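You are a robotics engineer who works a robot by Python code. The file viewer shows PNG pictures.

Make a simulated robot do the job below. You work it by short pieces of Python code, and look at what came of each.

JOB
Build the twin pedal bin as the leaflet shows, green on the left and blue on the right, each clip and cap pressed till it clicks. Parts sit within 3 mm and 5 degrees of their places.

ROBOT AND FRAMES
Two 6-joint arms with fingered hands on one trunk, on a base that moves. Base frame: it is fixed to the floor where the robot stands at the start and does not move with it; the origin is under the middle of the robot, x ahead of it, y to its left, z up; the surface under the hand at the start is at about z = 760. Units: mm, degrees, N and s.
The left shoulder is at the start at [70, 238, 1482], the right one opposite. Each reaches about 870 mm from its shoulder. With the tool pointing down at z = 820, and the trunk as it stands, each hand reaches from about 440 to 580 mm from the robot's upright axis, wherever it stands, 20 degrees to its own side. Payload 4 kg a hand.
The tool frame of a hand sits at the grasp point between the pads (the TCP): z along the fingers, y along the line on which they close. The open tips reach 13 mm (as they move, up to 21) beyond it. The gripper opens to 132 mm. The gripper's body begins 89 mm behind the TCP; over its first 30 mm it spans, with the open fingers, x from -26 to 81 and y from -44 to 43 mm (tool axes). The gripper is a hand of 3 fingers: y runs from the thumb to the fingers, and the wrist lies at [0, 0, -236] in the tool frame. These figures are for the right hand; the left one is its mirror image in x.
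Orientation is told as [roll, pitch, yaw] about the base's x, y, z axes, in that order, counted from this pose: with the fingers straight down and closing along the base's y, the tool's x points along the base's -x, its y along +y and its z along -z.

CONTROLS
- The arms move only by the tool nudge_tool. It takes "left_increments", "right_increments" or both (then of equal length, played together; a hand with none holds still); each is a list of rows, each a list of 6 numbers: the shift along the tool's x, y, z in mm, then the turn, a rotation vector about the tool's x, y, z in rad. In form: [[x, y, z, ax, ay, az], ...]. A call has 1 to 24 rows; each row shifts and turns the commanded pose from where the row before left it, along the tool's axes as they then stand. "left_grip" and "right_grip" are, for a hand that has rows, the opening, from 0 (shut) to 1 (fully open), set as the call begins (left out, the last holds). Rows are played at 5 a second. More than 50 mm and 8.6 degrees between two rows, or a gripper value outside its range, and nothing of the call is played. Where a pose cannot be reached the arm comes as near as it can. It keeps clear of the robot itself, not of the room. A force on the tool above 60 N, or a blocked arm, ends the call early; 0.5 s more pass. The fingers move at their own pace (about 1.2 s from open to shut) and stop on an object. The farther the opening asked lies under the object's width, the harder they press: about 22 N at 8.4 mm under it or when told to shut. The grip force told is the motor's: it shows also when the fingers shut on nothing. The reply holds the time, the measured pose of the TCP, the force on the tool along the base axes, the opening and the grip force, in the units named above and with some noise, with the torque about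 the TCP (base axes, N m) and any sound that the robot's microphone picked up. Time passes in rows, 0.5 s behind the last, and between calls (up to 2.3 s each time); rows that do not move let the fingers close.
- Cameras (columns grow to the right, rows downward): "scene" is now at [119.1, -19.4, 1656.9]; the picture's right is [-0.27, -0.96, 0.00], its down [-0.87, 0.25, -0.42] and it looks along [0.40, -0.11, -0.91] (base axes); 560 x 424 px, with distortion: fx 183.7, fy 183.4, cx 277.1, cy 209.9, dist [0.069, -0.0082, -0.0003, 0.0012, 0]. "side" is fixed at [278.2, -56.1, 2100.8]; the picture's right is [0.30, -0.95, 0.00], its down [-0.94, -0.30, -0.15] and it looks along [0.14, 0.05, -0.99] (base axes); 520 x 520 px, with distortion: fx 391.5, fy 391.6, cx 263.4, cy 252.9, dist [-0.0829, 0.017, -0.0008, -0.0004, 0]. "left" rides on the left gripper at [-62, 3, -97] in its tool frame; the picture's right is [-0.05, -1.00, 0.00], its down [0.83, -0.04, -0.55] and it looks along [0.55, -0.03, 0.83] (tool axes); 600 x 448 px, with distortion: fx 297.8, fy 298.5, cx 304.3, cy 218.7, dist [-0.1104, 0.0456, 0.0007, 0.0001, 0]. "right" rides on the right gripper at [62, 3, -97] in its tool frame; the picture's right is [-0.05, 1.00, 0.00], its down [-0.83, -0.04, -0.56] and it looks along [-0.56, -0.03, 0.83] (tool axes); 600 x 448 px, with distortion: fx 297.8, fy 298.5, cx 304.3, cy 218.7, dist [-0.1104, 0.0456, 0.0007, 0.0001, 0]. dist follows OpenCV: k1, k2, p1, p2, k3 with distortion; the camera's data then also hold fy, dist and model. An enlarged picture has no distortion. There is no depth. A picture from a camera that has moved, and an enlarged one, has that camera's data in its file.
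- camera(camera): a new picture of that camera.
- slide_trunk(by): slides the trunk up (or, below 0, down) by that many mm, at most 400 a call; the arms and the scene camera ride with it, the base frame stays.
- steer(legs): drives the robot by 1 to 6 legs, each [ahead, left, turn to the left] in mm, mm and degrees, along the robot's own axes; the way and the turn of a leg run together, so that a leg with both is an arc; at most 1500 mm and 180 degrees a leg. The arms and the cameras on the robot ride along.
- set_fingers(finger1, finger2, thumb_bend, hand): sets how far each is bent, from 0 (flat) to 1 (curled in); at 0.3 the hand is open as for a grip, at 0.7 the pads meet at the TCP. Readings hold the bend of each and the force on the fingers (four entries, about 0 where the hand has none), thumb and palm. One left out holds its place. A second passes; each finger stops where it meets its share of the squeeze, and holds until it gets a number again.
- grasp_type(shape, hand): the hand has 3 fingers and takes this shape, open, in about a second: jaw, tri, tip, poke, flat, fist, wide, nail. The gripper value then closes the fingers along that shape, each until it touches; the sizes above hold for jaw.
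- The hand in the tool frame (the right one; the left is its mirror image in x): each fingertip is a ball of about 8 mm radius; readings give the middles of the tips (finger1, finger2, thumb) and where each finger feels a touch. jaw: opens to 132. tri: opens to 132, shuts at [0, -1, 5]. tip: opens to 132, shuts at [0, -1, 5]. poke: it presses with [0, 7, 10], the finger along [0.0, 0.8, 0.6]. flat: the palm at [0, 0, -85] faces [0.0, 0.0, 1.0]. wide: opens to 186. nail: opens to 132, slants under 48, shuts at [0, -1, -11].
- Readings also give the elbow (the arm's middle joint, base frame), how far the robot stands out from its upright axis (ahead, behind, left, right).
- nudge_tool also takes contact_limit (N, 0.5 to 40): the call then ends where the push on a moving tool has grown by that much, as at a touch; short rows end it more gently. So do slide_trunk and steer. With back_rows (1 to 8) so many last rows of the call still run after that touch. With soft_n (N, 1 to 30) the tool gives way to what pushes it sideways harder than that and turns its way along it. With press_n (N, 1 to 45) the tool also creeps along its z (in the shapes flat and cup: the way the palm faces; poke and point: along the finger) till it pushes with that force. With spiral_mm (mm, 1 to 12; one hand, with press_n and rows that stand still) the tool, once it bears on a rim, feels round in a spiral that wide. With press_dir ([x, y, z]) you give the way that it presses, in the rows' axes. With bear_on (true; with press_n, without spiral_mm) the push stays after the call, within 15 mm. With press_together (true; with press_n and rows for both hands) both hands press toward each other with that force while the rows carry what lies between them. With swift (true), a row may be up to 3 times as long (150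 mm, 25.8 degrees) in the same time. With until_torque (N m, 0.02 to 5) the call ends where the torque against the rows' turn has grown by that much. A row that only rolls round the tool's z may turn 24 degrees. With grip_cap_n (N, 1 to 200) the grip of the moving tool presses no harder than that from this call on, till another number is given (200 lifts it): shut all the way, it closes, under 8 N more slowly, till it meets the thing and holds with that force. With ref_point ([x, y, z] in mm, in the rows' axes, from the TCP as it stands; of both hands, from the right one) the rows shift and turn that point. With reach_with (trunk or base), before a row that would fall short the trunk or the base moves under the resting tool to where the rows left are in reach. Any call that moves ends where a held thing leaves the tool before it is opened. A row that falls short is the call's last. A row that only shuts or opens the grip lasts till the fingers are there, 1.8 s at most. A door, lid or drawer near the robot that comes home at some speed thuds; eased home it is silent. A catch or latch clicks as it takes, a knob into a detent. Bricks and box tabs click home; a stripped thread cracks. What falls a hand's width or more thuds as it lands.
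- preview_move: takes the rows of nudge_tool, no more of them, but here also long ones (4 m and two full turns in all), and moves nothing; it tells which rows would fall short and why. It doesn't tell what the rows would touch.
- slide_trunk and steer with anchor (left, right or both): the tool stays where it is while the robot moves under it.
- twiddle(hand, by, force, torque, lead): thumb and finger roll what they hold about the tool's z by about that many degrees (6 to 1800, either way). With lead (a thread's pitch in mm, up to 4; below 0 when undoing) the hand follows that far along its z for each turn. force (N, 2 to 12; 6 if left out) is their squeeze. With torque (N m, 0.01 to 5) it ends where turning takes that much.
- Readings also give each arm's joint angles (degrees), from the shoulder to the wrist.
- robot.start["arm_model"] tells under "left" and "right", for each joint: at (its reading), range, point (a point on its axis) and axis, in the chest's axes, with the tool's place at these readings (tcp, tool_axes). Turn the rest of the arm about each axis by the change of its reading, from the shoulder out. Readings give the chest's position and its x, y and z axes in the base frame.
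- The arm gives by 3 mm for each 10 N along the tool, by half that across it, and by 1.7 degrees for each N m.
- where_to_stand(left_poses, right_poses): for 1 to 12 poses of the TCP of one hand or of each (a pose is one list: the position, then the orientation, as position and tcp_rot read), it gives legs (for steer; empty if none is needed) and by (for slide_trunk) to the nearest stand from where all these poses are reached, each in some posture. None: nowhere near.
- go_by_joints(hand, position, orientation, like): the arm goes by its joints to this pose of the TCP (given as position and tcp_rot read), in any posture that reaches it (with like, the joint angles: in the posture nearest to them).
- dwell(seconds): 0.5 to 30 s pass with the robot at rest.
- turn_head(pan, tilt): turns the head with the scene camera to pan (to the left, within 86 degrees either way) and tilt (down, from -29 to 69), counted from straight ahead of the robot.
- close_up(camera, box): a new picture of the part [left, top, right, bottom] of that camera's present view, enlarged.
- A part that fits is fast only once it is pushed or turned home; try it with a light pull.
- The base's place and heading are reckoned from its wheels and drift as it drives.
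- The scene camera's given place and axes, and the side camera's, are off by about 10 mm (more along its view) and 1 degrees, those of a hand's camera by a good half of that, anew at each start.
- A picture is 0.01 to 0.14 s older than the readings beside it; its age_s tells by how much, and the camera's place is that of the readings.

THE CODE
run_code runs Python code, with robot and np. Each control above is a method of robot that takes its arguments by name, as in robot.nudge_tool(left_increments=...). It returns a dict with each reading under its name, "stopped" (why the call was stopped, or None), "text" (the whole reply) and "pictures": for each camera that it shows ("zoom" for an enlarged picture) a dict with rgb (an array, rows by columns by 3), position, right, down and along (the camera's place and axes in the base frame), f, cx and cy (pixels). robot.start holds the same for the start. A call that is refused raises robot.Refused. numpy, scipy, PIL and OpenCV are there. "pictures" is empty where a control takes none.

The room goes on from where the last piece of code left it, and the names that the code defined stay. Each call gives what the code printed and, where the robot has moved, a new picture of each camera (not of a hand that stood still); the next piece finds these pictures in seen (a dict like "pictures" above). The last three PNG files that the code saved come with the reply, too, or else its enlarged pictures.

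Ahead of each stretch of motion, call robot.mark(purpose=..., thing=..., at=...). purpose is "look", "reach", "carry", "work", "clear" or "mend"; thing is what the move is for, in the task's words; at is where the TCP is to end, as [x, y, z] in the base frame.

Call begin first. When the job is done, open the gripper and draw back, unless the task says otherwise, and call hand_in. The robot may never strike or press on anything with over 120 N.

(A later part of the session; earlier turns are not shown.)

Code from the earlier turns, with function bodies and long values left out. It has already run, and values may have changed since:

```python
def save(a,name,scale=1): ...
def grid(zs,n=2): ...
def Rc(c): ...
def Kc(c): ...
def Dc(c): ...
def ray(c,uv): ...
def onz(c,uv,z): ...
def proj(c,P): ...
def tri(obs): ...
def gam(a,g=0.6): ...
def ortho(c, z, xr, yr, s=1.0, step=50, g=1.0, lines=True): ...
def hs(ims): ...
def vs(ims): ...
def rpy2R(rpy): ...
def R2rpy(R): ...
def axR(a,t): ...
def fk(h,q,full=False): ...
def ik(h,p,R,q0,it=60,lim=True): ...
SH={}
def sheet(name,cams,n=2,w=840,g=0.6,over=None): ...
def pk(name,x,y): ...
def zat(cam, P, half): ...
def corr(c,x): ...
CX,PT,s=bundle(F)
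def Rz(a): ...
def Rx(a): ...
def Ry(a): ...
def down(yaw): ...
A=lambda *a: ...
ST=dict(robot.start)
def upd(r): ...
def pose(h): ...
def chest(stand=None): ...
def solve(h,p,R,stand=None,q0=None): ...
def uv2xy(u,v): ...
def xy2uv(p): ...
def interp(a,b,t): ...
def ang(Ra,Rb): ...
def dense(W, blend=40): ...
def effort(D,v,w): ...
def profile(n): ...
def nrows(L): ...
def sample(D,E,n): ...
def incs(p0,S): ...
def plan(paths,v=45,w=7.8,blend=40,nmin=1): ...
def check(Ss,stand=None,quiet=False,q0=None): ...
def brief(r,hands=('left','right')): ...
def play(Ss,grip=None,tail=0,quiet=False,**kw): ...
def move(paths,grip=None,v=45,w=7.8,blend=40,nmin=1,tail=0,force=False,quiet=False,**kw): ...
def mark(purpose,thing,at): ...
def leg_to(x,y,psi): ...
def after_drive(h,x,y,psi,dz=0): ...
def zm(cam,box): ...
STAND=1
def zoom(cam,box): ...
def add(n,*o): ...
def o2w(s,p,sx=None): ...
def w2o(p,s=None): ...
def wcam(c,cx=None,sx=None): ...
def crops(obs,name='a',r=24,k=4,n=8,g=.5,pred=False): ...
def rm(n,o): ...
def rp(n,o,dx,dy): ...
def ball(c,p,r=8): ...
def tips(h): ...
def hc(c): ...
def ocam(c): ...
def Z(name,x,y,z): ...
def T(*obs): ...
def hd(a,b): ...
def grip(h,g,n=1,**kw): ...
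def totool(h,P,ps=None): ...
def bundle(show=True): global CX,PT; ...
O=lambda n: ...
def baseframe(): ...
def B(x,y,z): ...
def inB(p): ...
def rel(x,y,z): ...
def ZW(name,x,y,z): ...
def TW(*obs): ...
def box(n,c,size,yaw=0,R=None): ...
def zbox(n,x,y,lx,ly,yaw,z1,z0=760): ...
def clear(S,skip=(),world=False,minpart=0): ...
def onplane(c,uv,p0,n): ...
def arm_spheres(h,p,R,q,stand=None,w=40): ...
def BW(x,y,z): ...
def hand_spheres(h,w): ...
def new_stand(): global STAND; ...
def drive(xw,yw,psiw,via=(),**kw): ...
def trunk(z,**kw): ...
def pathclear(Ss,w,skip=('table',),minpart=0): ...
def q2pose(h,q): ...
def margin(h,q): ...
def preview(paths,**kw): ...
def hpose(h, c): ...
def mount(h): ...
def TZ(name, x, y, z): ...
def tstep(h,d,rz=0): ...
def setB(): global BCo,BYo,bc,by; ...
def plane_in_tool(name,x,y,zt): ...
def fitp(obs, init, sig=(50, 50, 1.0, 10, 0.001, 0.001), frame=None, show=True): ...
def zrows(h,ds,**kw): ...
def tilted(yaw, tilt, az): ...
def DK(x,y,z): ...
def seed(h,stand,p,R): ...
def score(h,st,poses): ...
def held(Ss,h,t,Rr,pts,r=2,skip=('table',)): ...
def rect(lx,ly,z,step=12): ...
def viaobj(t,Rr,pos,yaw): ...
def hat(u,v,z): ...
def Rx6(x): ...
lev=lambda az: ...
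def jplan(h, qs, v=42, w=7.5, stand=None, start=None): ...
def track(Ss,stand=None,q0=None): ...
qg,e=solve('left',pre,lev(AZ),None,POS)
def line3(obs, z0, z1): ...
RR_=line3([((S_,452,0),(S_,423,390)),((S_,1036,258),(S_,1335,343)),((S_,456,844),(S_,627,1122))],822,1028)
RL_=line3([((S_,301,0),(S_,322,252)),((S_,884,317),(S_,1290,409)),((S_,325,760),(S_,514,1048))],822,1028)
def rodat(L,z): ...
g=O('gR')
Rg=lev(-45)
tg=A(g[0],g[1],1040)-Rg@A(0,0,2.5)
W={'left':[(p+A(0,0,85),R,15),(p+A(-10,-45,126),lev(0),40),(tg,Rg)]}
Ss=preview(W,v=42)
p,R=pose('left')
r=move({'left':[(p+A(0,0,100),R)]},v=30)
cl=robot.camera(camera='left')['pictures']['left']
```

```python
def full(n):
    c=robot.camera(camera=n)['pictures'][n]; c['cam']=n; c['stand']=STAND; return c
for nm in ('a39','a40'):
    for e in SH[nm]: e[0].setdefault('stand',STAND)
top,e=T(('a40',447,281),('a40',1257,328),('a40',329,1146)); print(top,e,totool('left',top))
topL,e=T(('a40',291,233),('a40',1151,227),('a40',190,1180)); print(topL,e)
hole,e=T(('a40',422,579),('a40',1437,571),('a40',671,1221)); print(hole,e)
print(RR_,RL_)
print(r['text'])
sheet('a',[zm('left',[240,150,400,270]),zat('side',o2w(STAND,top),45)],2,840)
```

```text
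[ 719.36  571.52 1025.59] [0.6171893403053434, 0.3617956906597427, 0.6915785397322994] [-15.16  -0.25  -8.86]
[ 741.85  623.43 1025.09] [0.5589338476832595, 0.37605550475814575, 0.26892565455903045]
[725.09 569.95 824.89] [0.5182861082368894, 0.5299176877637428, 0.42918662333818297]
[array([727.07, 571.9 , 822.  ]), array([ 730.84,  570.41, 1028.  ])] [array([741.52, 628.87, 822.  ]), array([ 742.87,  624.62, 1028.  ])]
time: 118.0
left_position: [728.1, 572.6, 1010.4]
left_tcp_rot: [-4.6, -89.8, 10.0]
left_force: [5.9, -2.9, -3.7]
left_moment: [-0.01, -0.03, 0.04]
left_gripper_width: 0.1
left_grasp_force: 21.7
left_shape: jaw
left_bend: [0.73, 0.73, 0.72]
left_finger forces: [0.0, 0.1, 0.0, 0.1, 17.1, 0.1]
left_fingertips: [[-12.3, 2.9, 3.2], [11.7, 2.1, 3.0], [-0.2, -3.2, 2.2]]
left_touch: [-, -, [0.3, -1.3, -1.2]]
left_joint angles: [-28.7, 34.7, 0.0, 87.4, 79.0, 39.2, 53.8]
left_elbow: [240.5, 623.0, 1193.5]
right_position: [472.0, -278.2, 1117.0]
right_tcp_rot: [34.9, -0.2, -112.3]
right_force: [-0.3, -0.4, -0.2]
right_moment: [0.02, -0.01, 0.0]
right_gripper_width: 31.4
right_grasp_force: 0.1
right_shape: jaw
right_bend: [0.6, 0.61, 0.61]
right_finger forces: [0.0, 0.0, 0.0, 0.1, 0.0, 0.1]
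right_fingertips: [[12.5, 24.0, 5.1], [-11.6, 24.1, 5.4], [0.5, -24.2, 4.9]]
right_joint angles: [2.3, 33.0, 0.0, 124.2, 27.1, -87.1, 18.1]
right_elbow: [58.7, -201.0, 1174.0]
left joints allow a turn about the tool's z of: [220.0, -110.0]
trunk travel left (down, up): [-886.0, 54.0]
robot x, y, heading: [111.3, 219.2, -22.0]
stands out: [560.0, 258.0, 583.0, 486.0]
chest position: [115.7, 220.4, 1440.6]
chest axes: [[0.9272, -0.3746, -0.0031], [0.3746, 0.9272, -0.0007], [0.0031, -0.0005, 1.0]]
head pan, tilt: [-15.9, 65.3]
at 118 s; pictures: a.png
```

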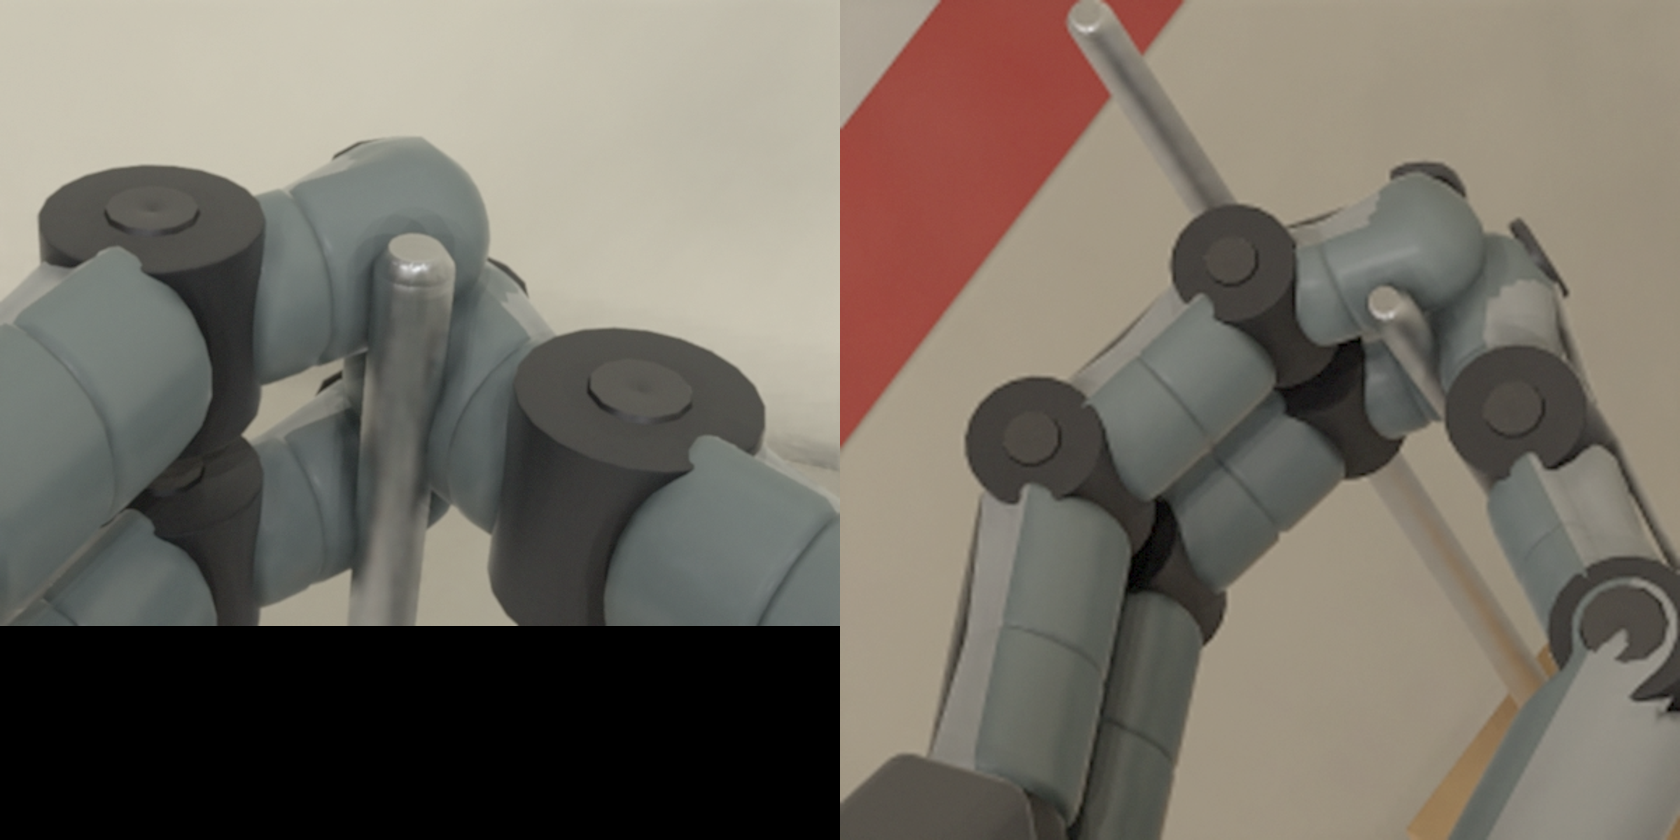

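```python
Rp=lev(5)
tp_=A(725.6,570.6,1010)-Rp@A(0,0,4.5)
mark('mend','rod',tp_-A(0,0,55))
r=move({'left':[(tp_,Rp)]},grip={'left':0.22},nmin=3)
trunk(ST['chest position'][2]-55); print(pose('left')[0],ST['left_force'],ST['left_fingertips'],pose('right')[0])
p,R=pose('left')
sheet('a',[full('left'),zm('left',[230,290,390,410]),zat('side',o2w(STAND,p+A(0,0,-20)),110),zat('scene',p+A(0,0,-30),170)],2,840); SH['a41']=SH['a']
```

```text
t=119.2 stop=None
 left p=[718.4, 570.5, 1010.9] rpy=[177.3, -89.7, -172.3] F=[-0.1, 0.5, 0.0] M=[0.01, 0.0, -0.03] w=33.0 gf=0.1 ff=[0.1, 0.1, 0.0, 0.1, 0.0, 0.1] q=[-30, 34, 0, 88, 77, 40, 55]
 NOTE left joints allow a turn about the tool's z of: [220.0, -110.0]
chest [113.1, 221.8, 1384.7] None
[718.2 569.9 958. ] [0.0, -0.8, 0.3] [[-12.4, 22.0, 4.5], [11.6, 22.3, 5.3], [0.3, -23.3, 4.0]] [ 470.6 -279.5 1062.1]
at 120 s; pictures: scene, right, left, side, a.png
```

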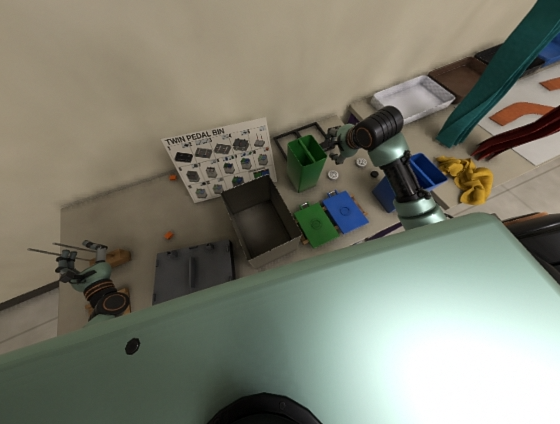

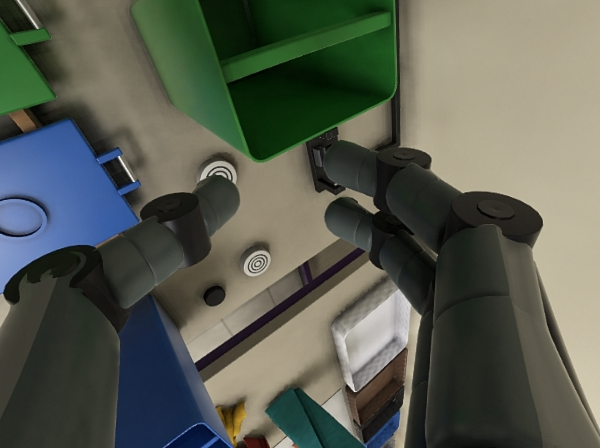

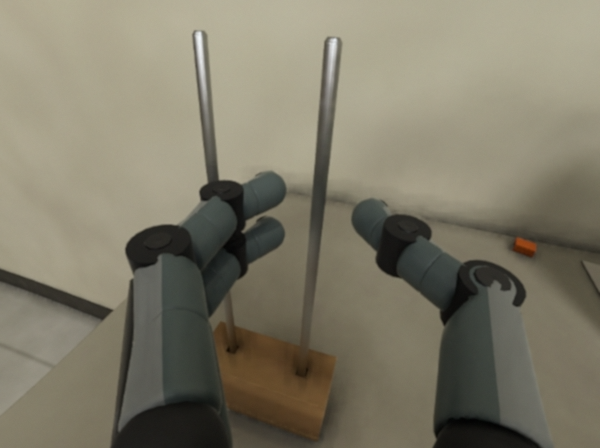

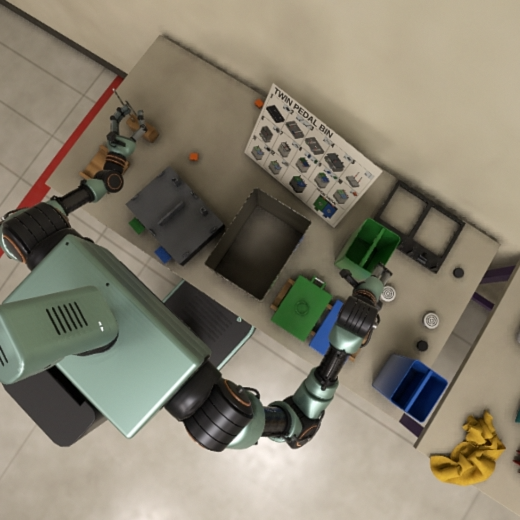

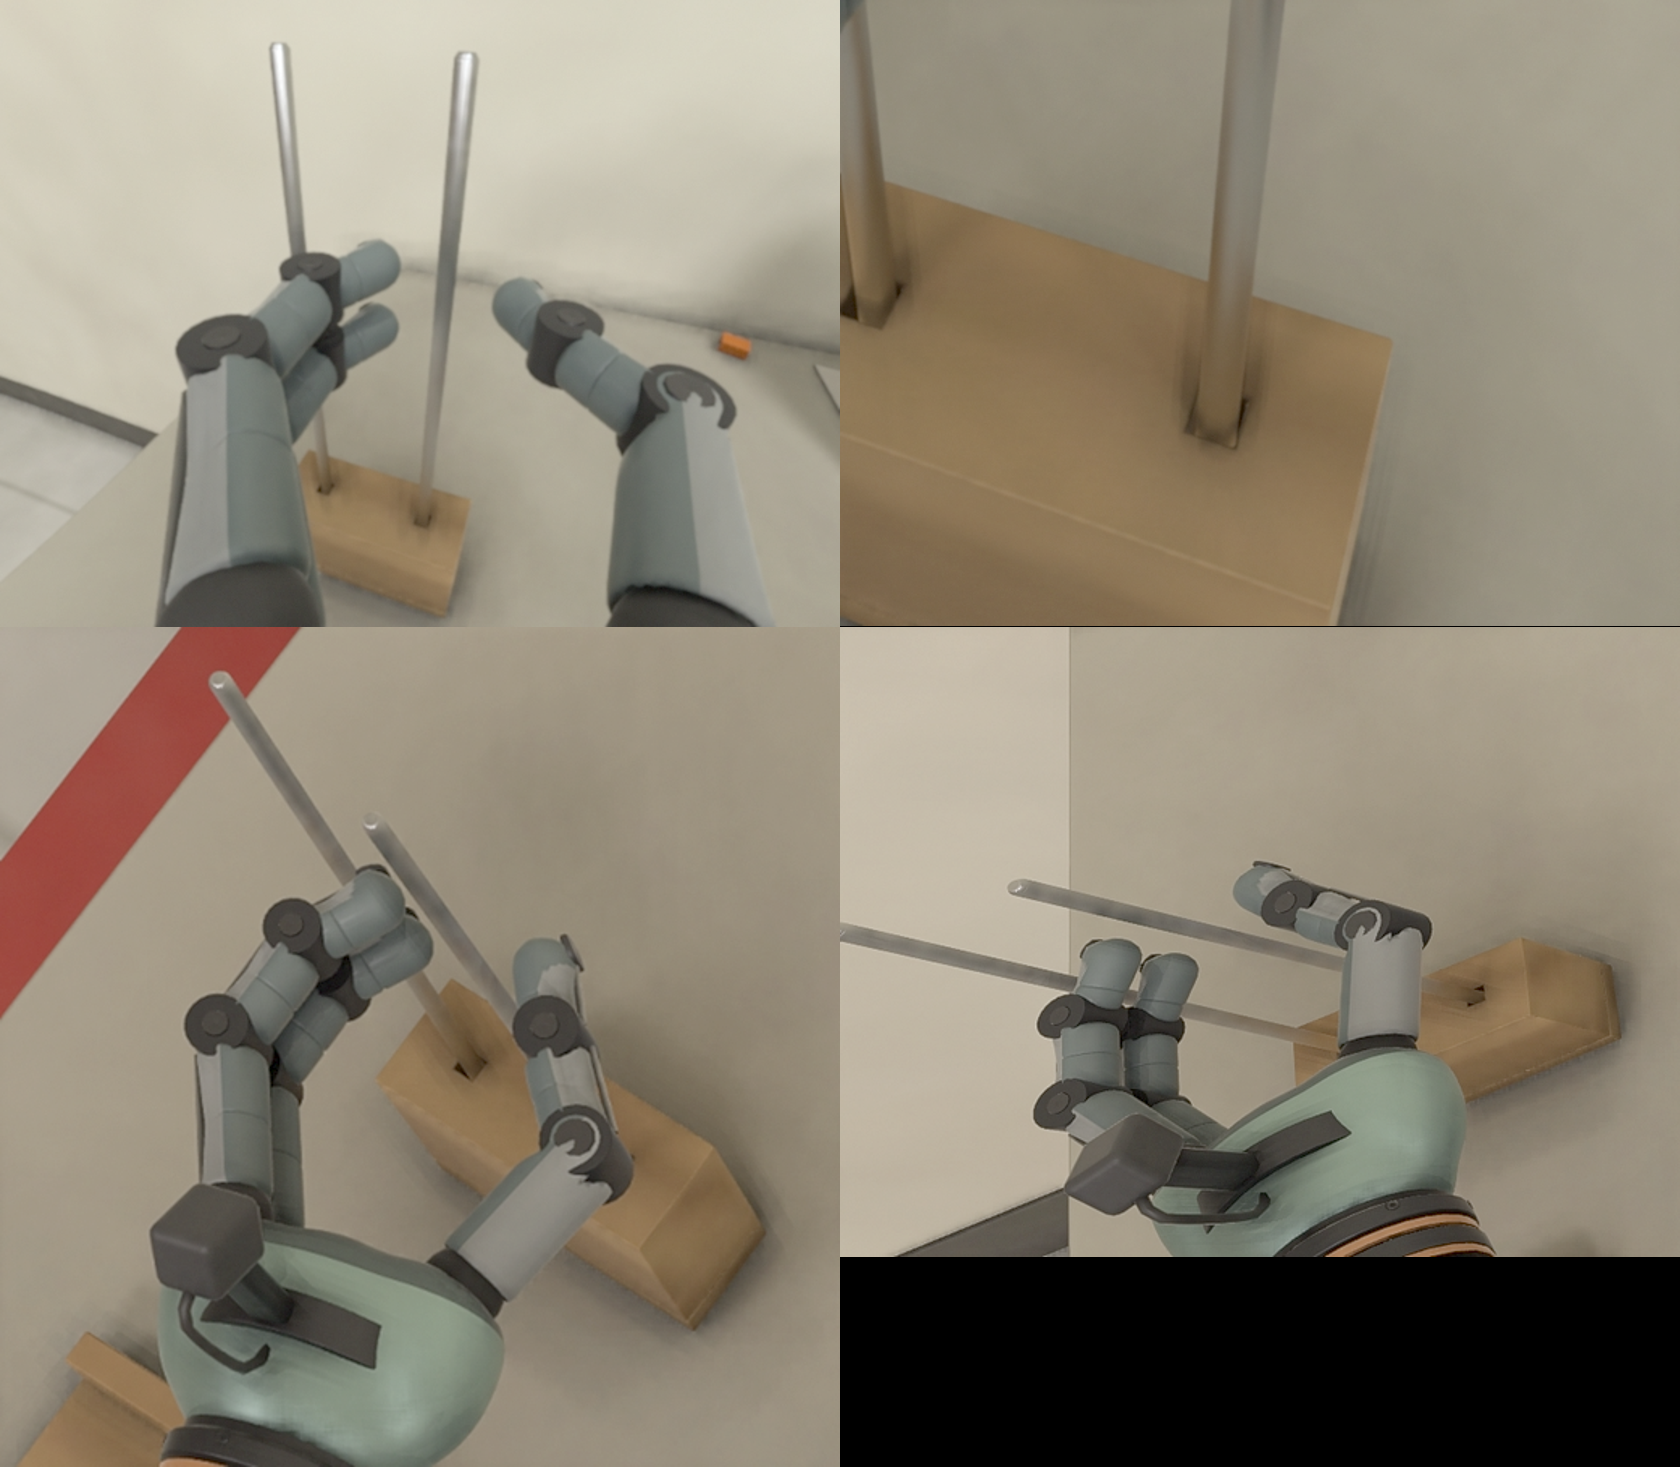

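```python
top,e=T(('a41',466,56),('a41',373,821),('a41',1017,887)); print('top',top,e,totool('left',top))
hole,e=T(('a41',1217,417),('a41',1476,995)); print('hole',hole,e,totool('left',hole)); print(Z('a41',1217,417,824))
topL,e=T(('a41',279,46),('a41',219,680)); print('topL',topL,e)
holeL,e=T(('a41',872,300),('a41',470,1066)); print('holeL',holeL,e)
for nm,o in dict(f1=[(377,264),(376,898),(1115,965)],f2=[(375,327),(405,946),(1172,978)],th=[(516,302),(540,966),(1258,892)]).items():
    P,e=T(*[('a41',)+x for x in o]); print(nm,P,np.round(e,1),totool('left',P))
L=line3([(('a41',466,56),('a41',1220,380)),(('a41',373,821),('a41',506,1003)),(('a41',1017,887),('a41',1340,961))],824,1026)
print(totool('left',rodat(L,958)))
p,R=pose('left'); print(p,np.round(R,3))
```

```text
top [ 720.41  570.41 1025.59] [0.3246815895308489, 0.1903465597840004, 0.18414801021020932] [-67.57   0.35   2.72]
hole [725.64 571.16 821.81] [0.8431816017881816, 0.8431816017883257] [136.24   0.57   6.57]
[723.48 571.33 824.  ]
topL [ 742.4   623.69 1025.45] [0.27987171261015165, 0.2798717126102296]
holeL [737.89 625.59 821.74] [0.808901406806615, 0.8089014068065867]
f1 [721.65 592.56 968.21] [1.  1.3 1.5] [-10.16  22.3    5.41]
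f2 [720.98 592.87 945.21] [0.4 0.5 0.6] [12.84 22.65  4.6 ]
th [723.63 548.21 958.62] [0.9 0.6 0.3] [ -0.61 -22.06   3.6 ]
  line at [727.27 571.15 824.  ] res [-0.22 -0.51  0.66]
  line at [ 720.06  570.15 1026.  ] res [-0.   -0.01  0.01]
[0.03 0.22 4.32]
[718.2 569.9 958. ] [[ 0.01 -0.08  1.  ]
 [ 0.    1.    0.08]
 [-1.    0.    0.01]]
at 120 s; pictures: none, as the robot has not moved
```

```python
mark('mend','rod',pose('left')[0])
r=grip('left',0,1); print(r['left_touch'])
p,R=pose('left'); piv=A(726.6,571.2,793); Q=Ry(1.4)
r=move({'left':[(piv+Q@(p-piv)+A(0,0.5,0),Q@R)]},nmin=2,tail=2); print(r['left_touch'],r['left_fingertips'])
p,R=pose('left')
sheet('a',[full('left'),zm('left',[230,290,390,410]),zat('side',o2w(STAND,p+A(0,0,-20)),110),zat('scene',p+A(0,0,-30),170)],2,840); SH['a42']=SH['a']
```

```text
t=122.0 stop=None
 left p=[719.6, 571.5, 956.3] rpy=[-178.4, -89.6, -176.6] F=[2.8, -0.1, 0.1] M=[-0.04, -0.03, 0.03] w=0.5 gf=21.6 ff=[8.3, 8.4, 0.0, 0.1, 17.8, 0.0] q=[-30, 35, 0, 88, 77, 40, 55]
 NOTE left_mean force: [0.22, 0.02, -0.06] | left_touch: [[-10.8, 1.3, 2.9], [11.7, 1.5, 3.8], [-0.5, -4.1, 0.9]] | right_mean force: [-0.05, 0.24, -0.16] | left joints allow a turn about the tool's z of: [220.0, -110.0]
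  tips [[-12.4, 6.1, 4.5], [13.0, 6.7, 4.7], [-0.1, -9.4, 4.3]] bend [0.71, 0.7, 0.69]
[[-10.8, 1.3, 2.9], [11.7, 1.5, 3.8], [-0.5, -4.1, 0.9]]
t=123.0 stop=None
 left p=[727.2, 569.6, 958.2] rpy=[1.6, -88.9, 3.3] F=[10.7, -3.0, -0.2] M=[0.05, -0.04, -0.01] w=0.0 gf=21.9 ff=[7.5, 7.2, 0.1, 0.0, 16.1, 0.1] q=[-30, 36, 0, 89, 81, 39, 52]
 NOTE left_mean force: [8.28, -1.86, -0.06] | left_touch: [[-9.7, 0.7, -1.7], [10.6, 2.2, -1.7], [-1.1, -1.9, -3.1]] | right_mean force: [0.15, 0.25, -0.23] | left joints allow a turn about the tool's z of: [220.0, -120.0]
[[-9.7, 0.7, -1.7], [10.6, 2.2, -1.7], [-1.1, -1.9, -3.1]] [[-12.7, 1.8, 3.1], [12.3, 4.1, 3.0], [0.2, -5.7, 1.8]]
at 123 s; pictures: scene, left, side, a.png
```

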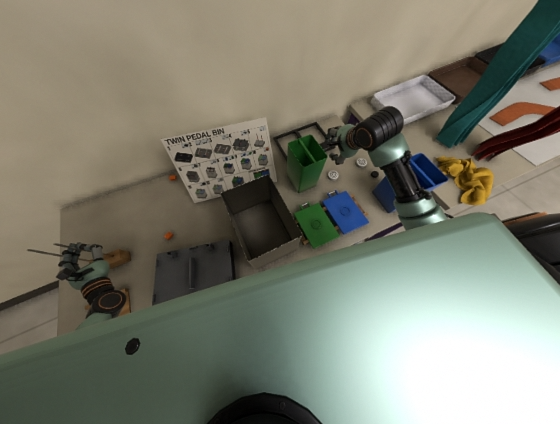

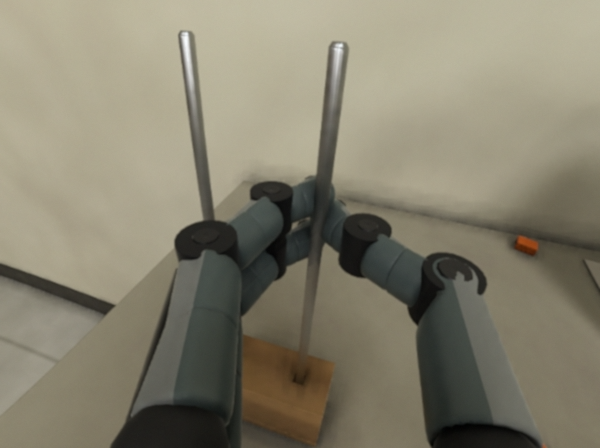

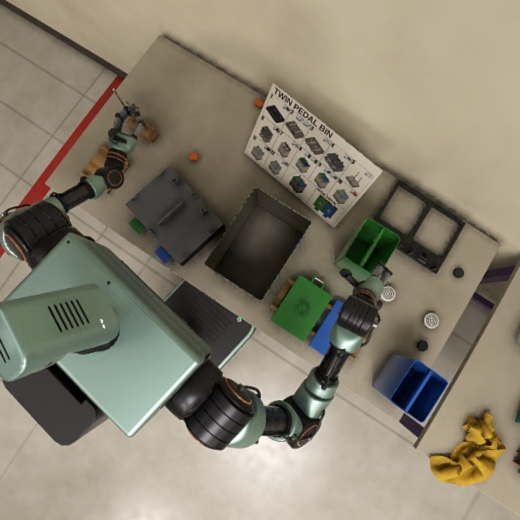

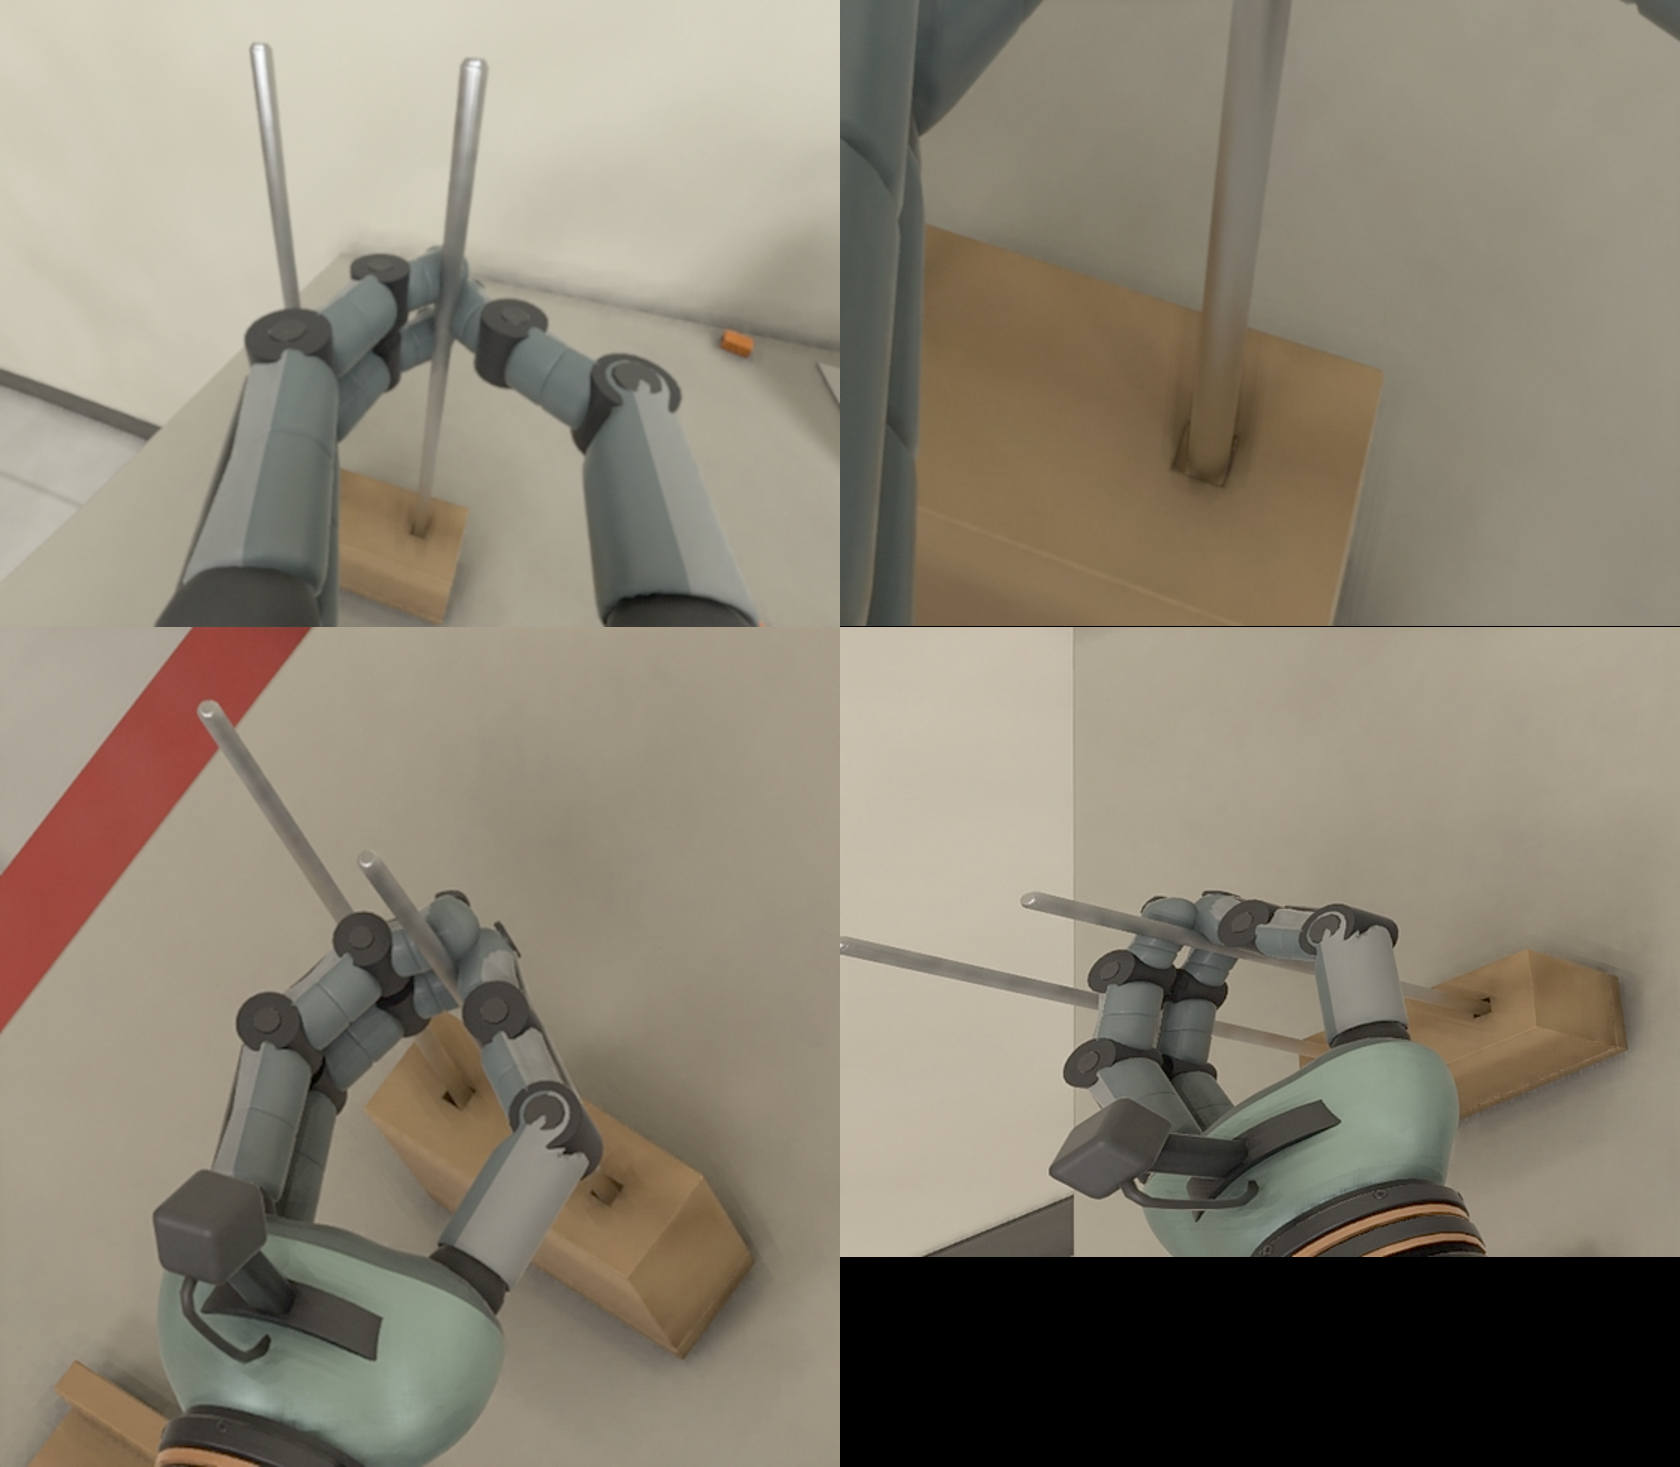

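```python
Rp=lev(5)
tp_=A(725.6,570.8,958)-Rp@A(0,0,16)
mark('mend','rod',tp_)
p,R=pose('left')
Ss={'left':[(p+A(-1,0,0),R),interp((p,R),(tp_,Rp),.3),interp((p,R),(tp_,Rp),.75),(tp_,Rp)]}
r=play(Ss,grip={'left':0.3})
r=upd(robot.grasp_type(shape='nail',hand='left')); print(r['left_fingertips'],r['left_force'])
r=grip('left',0.14)
p,R=pose('left')
sheet('a',[full('left'),zm('left',[240,150,400,270]),zat('side',o2w(STAND,p),50),zat('scene',p,70)],2,840); SH['a43']=SH['a']
```

```text
t=124.3 stop=None
 left p=[705.3, 570.1, 956.5] rpy=[126.1, -89.9, -121.1] F=[0.1, 0.6, 0.1] M=[0.0, 0.0, 0.0] w=40.1 gf=0.0 ff=[0.0, 0.0, 0.0, 0.0, 0.1, 0.0] q=[-32, 35, 0, 90, 78, 41, 54]
 NOTE left joints allow a turn about the tool's z of: [220.0, -110.0]
[[-11.8, 73.2, 4.5], [11.7, 72.0, 5.9], [0.1, -74.7, 5.3]] [-1.5, 0.8, 0.0]
t=127.9 stop=None
 left p=[705.7, 570.5, 956.5] rpy=[137.7, -89.9, -132.8] F=[-0.2, 0.8, 0.0] M=[0.01, 0.01, -0.04] w=19.1 gf=0.0 ff=[0.1, 0.0, 0.1, 0.0, 0.1, 0.1] q=[-32, 35, 0, 90, 78, 41, 55]
 NOTE left_mean force: [0.02, 0.04, -0.12] | right_mean force: [0.05, -0.01, 0.0] | left joints allow a turn about the tool's z of: [220.0, -110.0]
  tips [[-12.2, 16.4, -11.1], [11.6, 16.5, -11.0], [-0.8, -19.5, -11.8]] bend [0.71, 0.71, 0.53]
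at 128 s; pictures: scene, left, side, a.png
```

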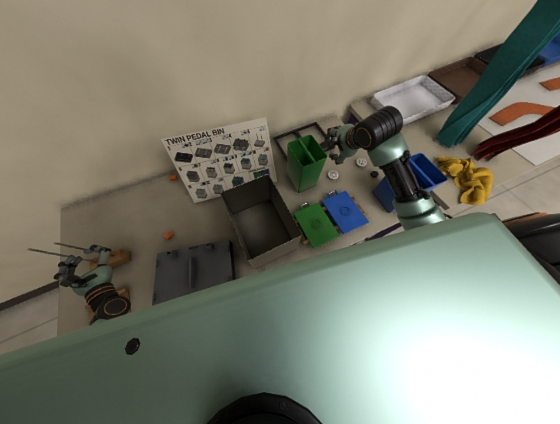

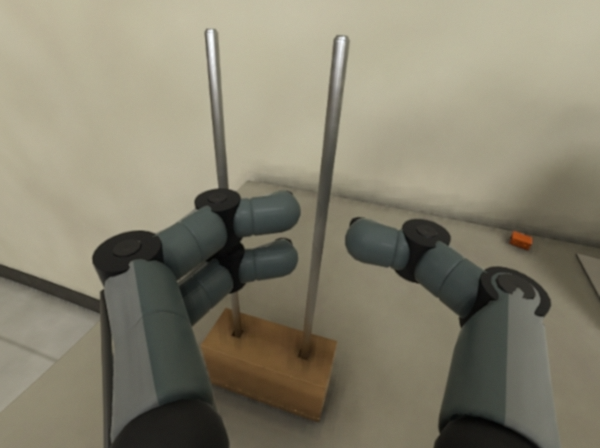

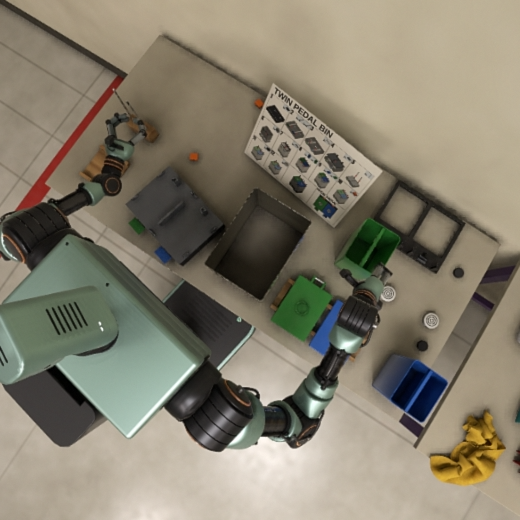

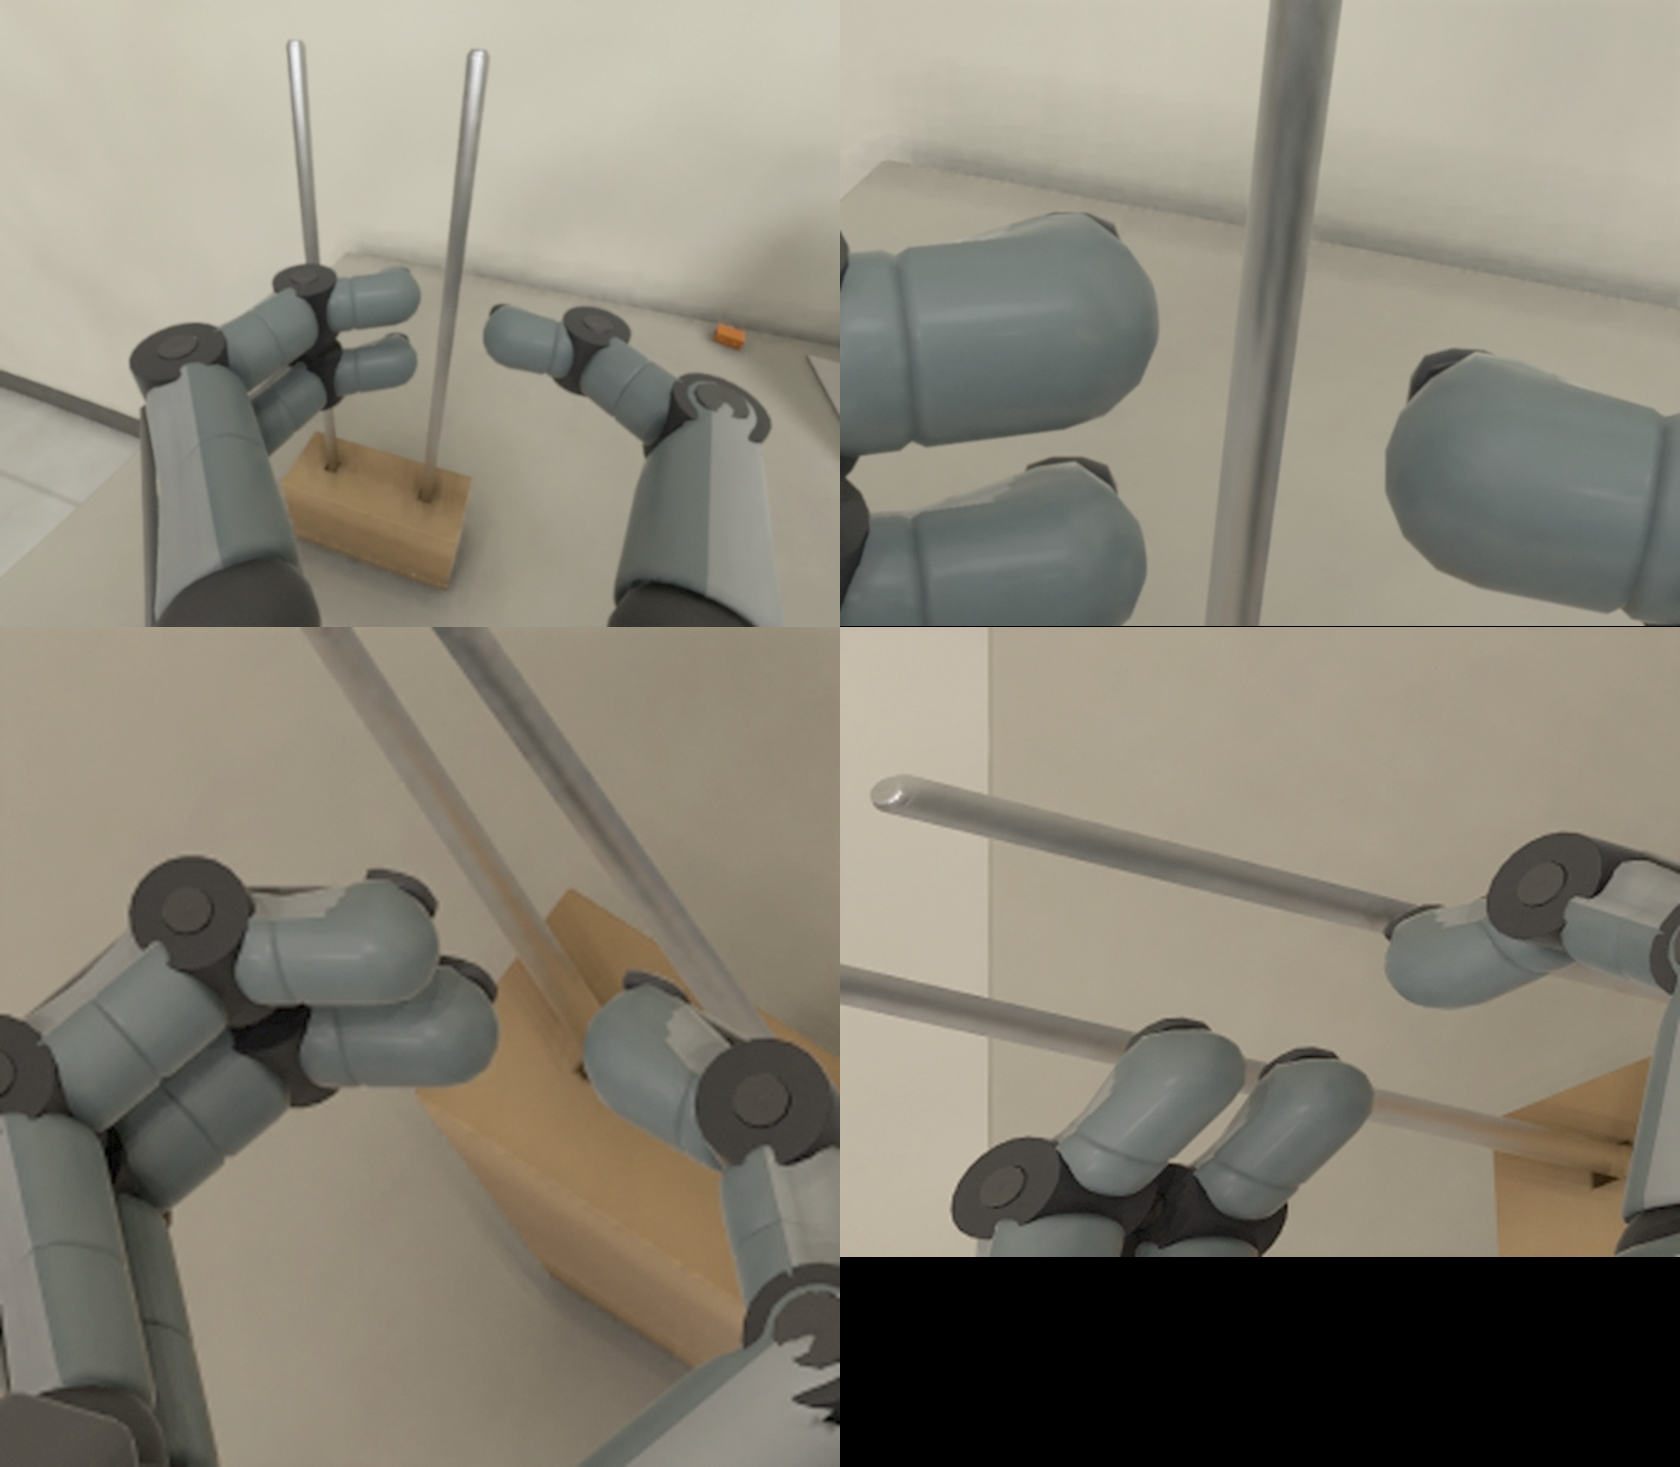

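```python
L=line3([(('a43',478,53),('a43',428,488)),(('a43',462,630),('a43',735,1005)),(('a43',890,795),('a43',1380,912))],824,1026)
print(totool('left',rodat(L,957)))
p,R=pose('left')
f1=p+R@A(-12.2,16.4,-11.1); th=p+R@A(-0.8,-19.5,-11.8)
zs_=[zat('side',o2w(STAND,f1),16),zat('side',o2w(STAND,th),16),zat('scene',f1,24),zat('scene',th,24)]
sheet('a',zs_,2,700); SH['a44']=SH['a']
print([z['rgb'].shape for z in zs_])
```

```text
line at [727.77 571.23 824.  ] res [-0.17 -0.4   0.51]
  line at [ 719.65  568.16 1026.  ] res [-0.07 -0.15  0.19]
[-0.48 -2.71 16.55]
[(520, 520, 3), (520, 520, 3), (420, 560, 3), (420, 560, 3)]
at 128 s; pictures: a.png
```

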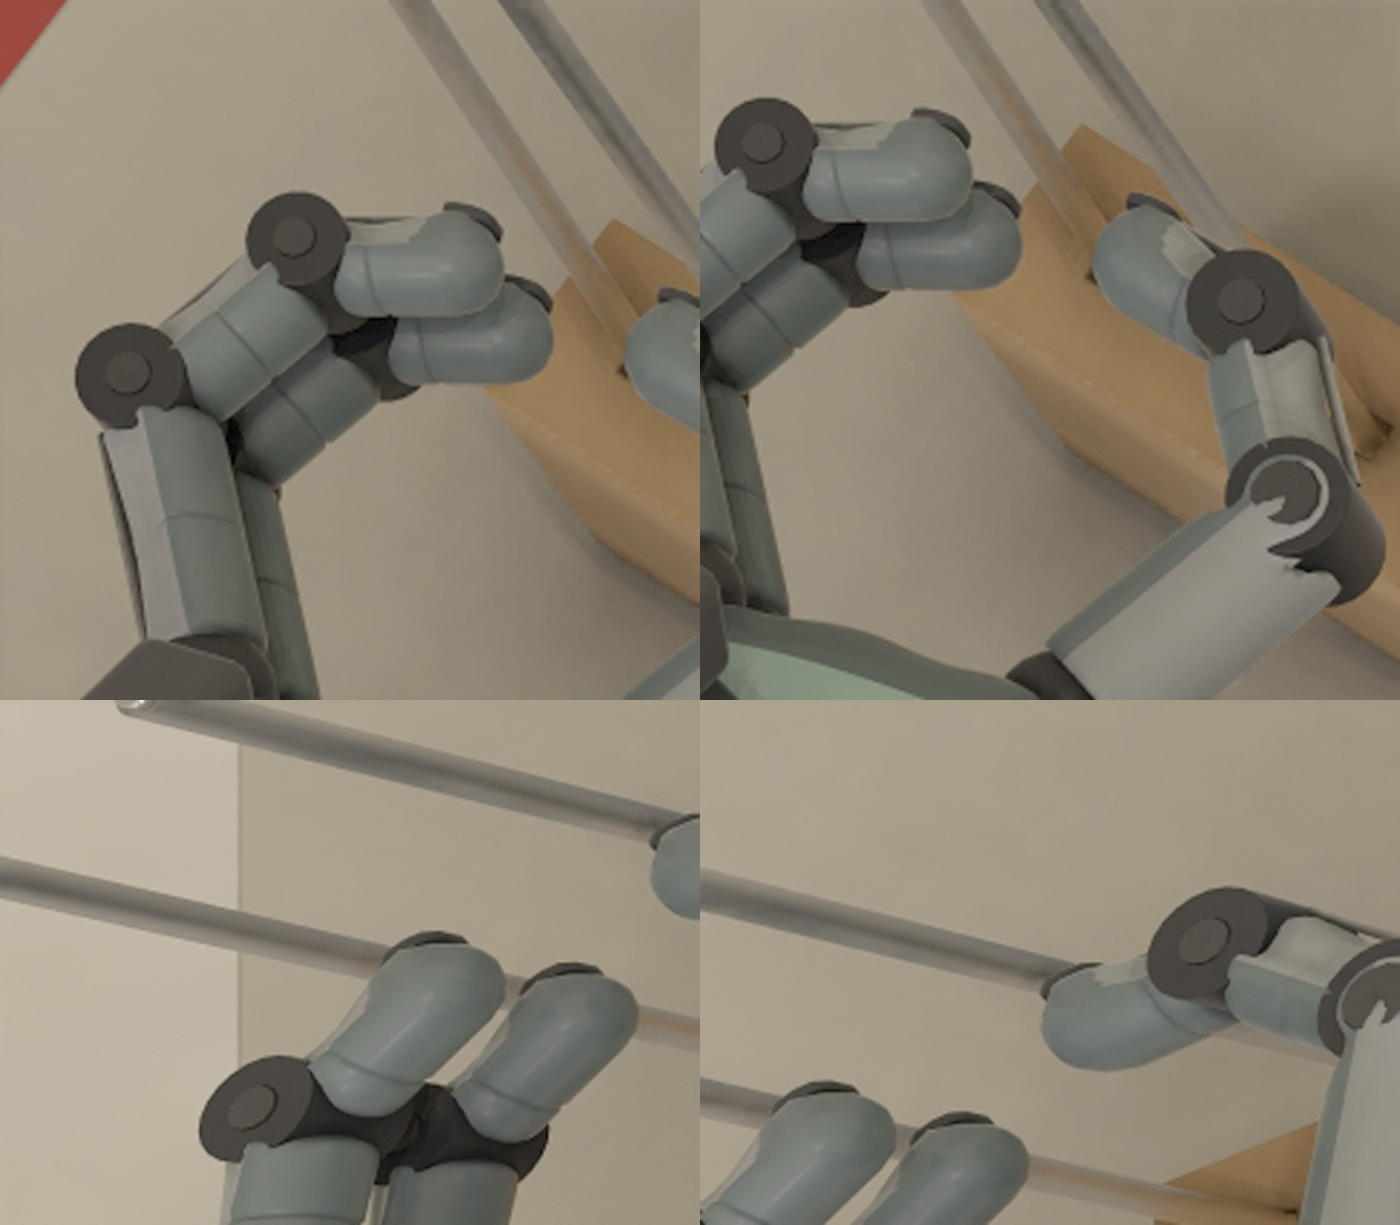

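```python
p,R=pose('left')
tp_=rodat(L,957)-R@A(0,-1.4,-9.3)
mark('mend','rod',tp_)
r=move({'left':[(tp_,R)]},nmin=3)
p,R=pose('left'); print(totool('left',rodat(L,957)))
sheet('a',[full('left'),zat('side',o2w(STAND,p),60),zat('scene',p,90)],2,840); SH['a45']=SH['a']
```

```text
t=128.9 stop=None
 left p=[731.1, 571.1, 955.5] rpy=[140.2, -89.8, -135.2] F=[0.4, 0.5, -0.5] M=[-0.05, -0.03, 0.01] w=19.0 gf=0.1 ff=[0.1, 0.1, 0.0, 0.0, 0.0, 0.0] q=[-28, 35, 0, 87, 78, 39, 55]
 NOTE left joints allow a turn about the tool's z of: [220.0, -110.0]
[-1.53 -1.12 -8.81]
at 129 s; pictures: scene, left, side, a.png
```

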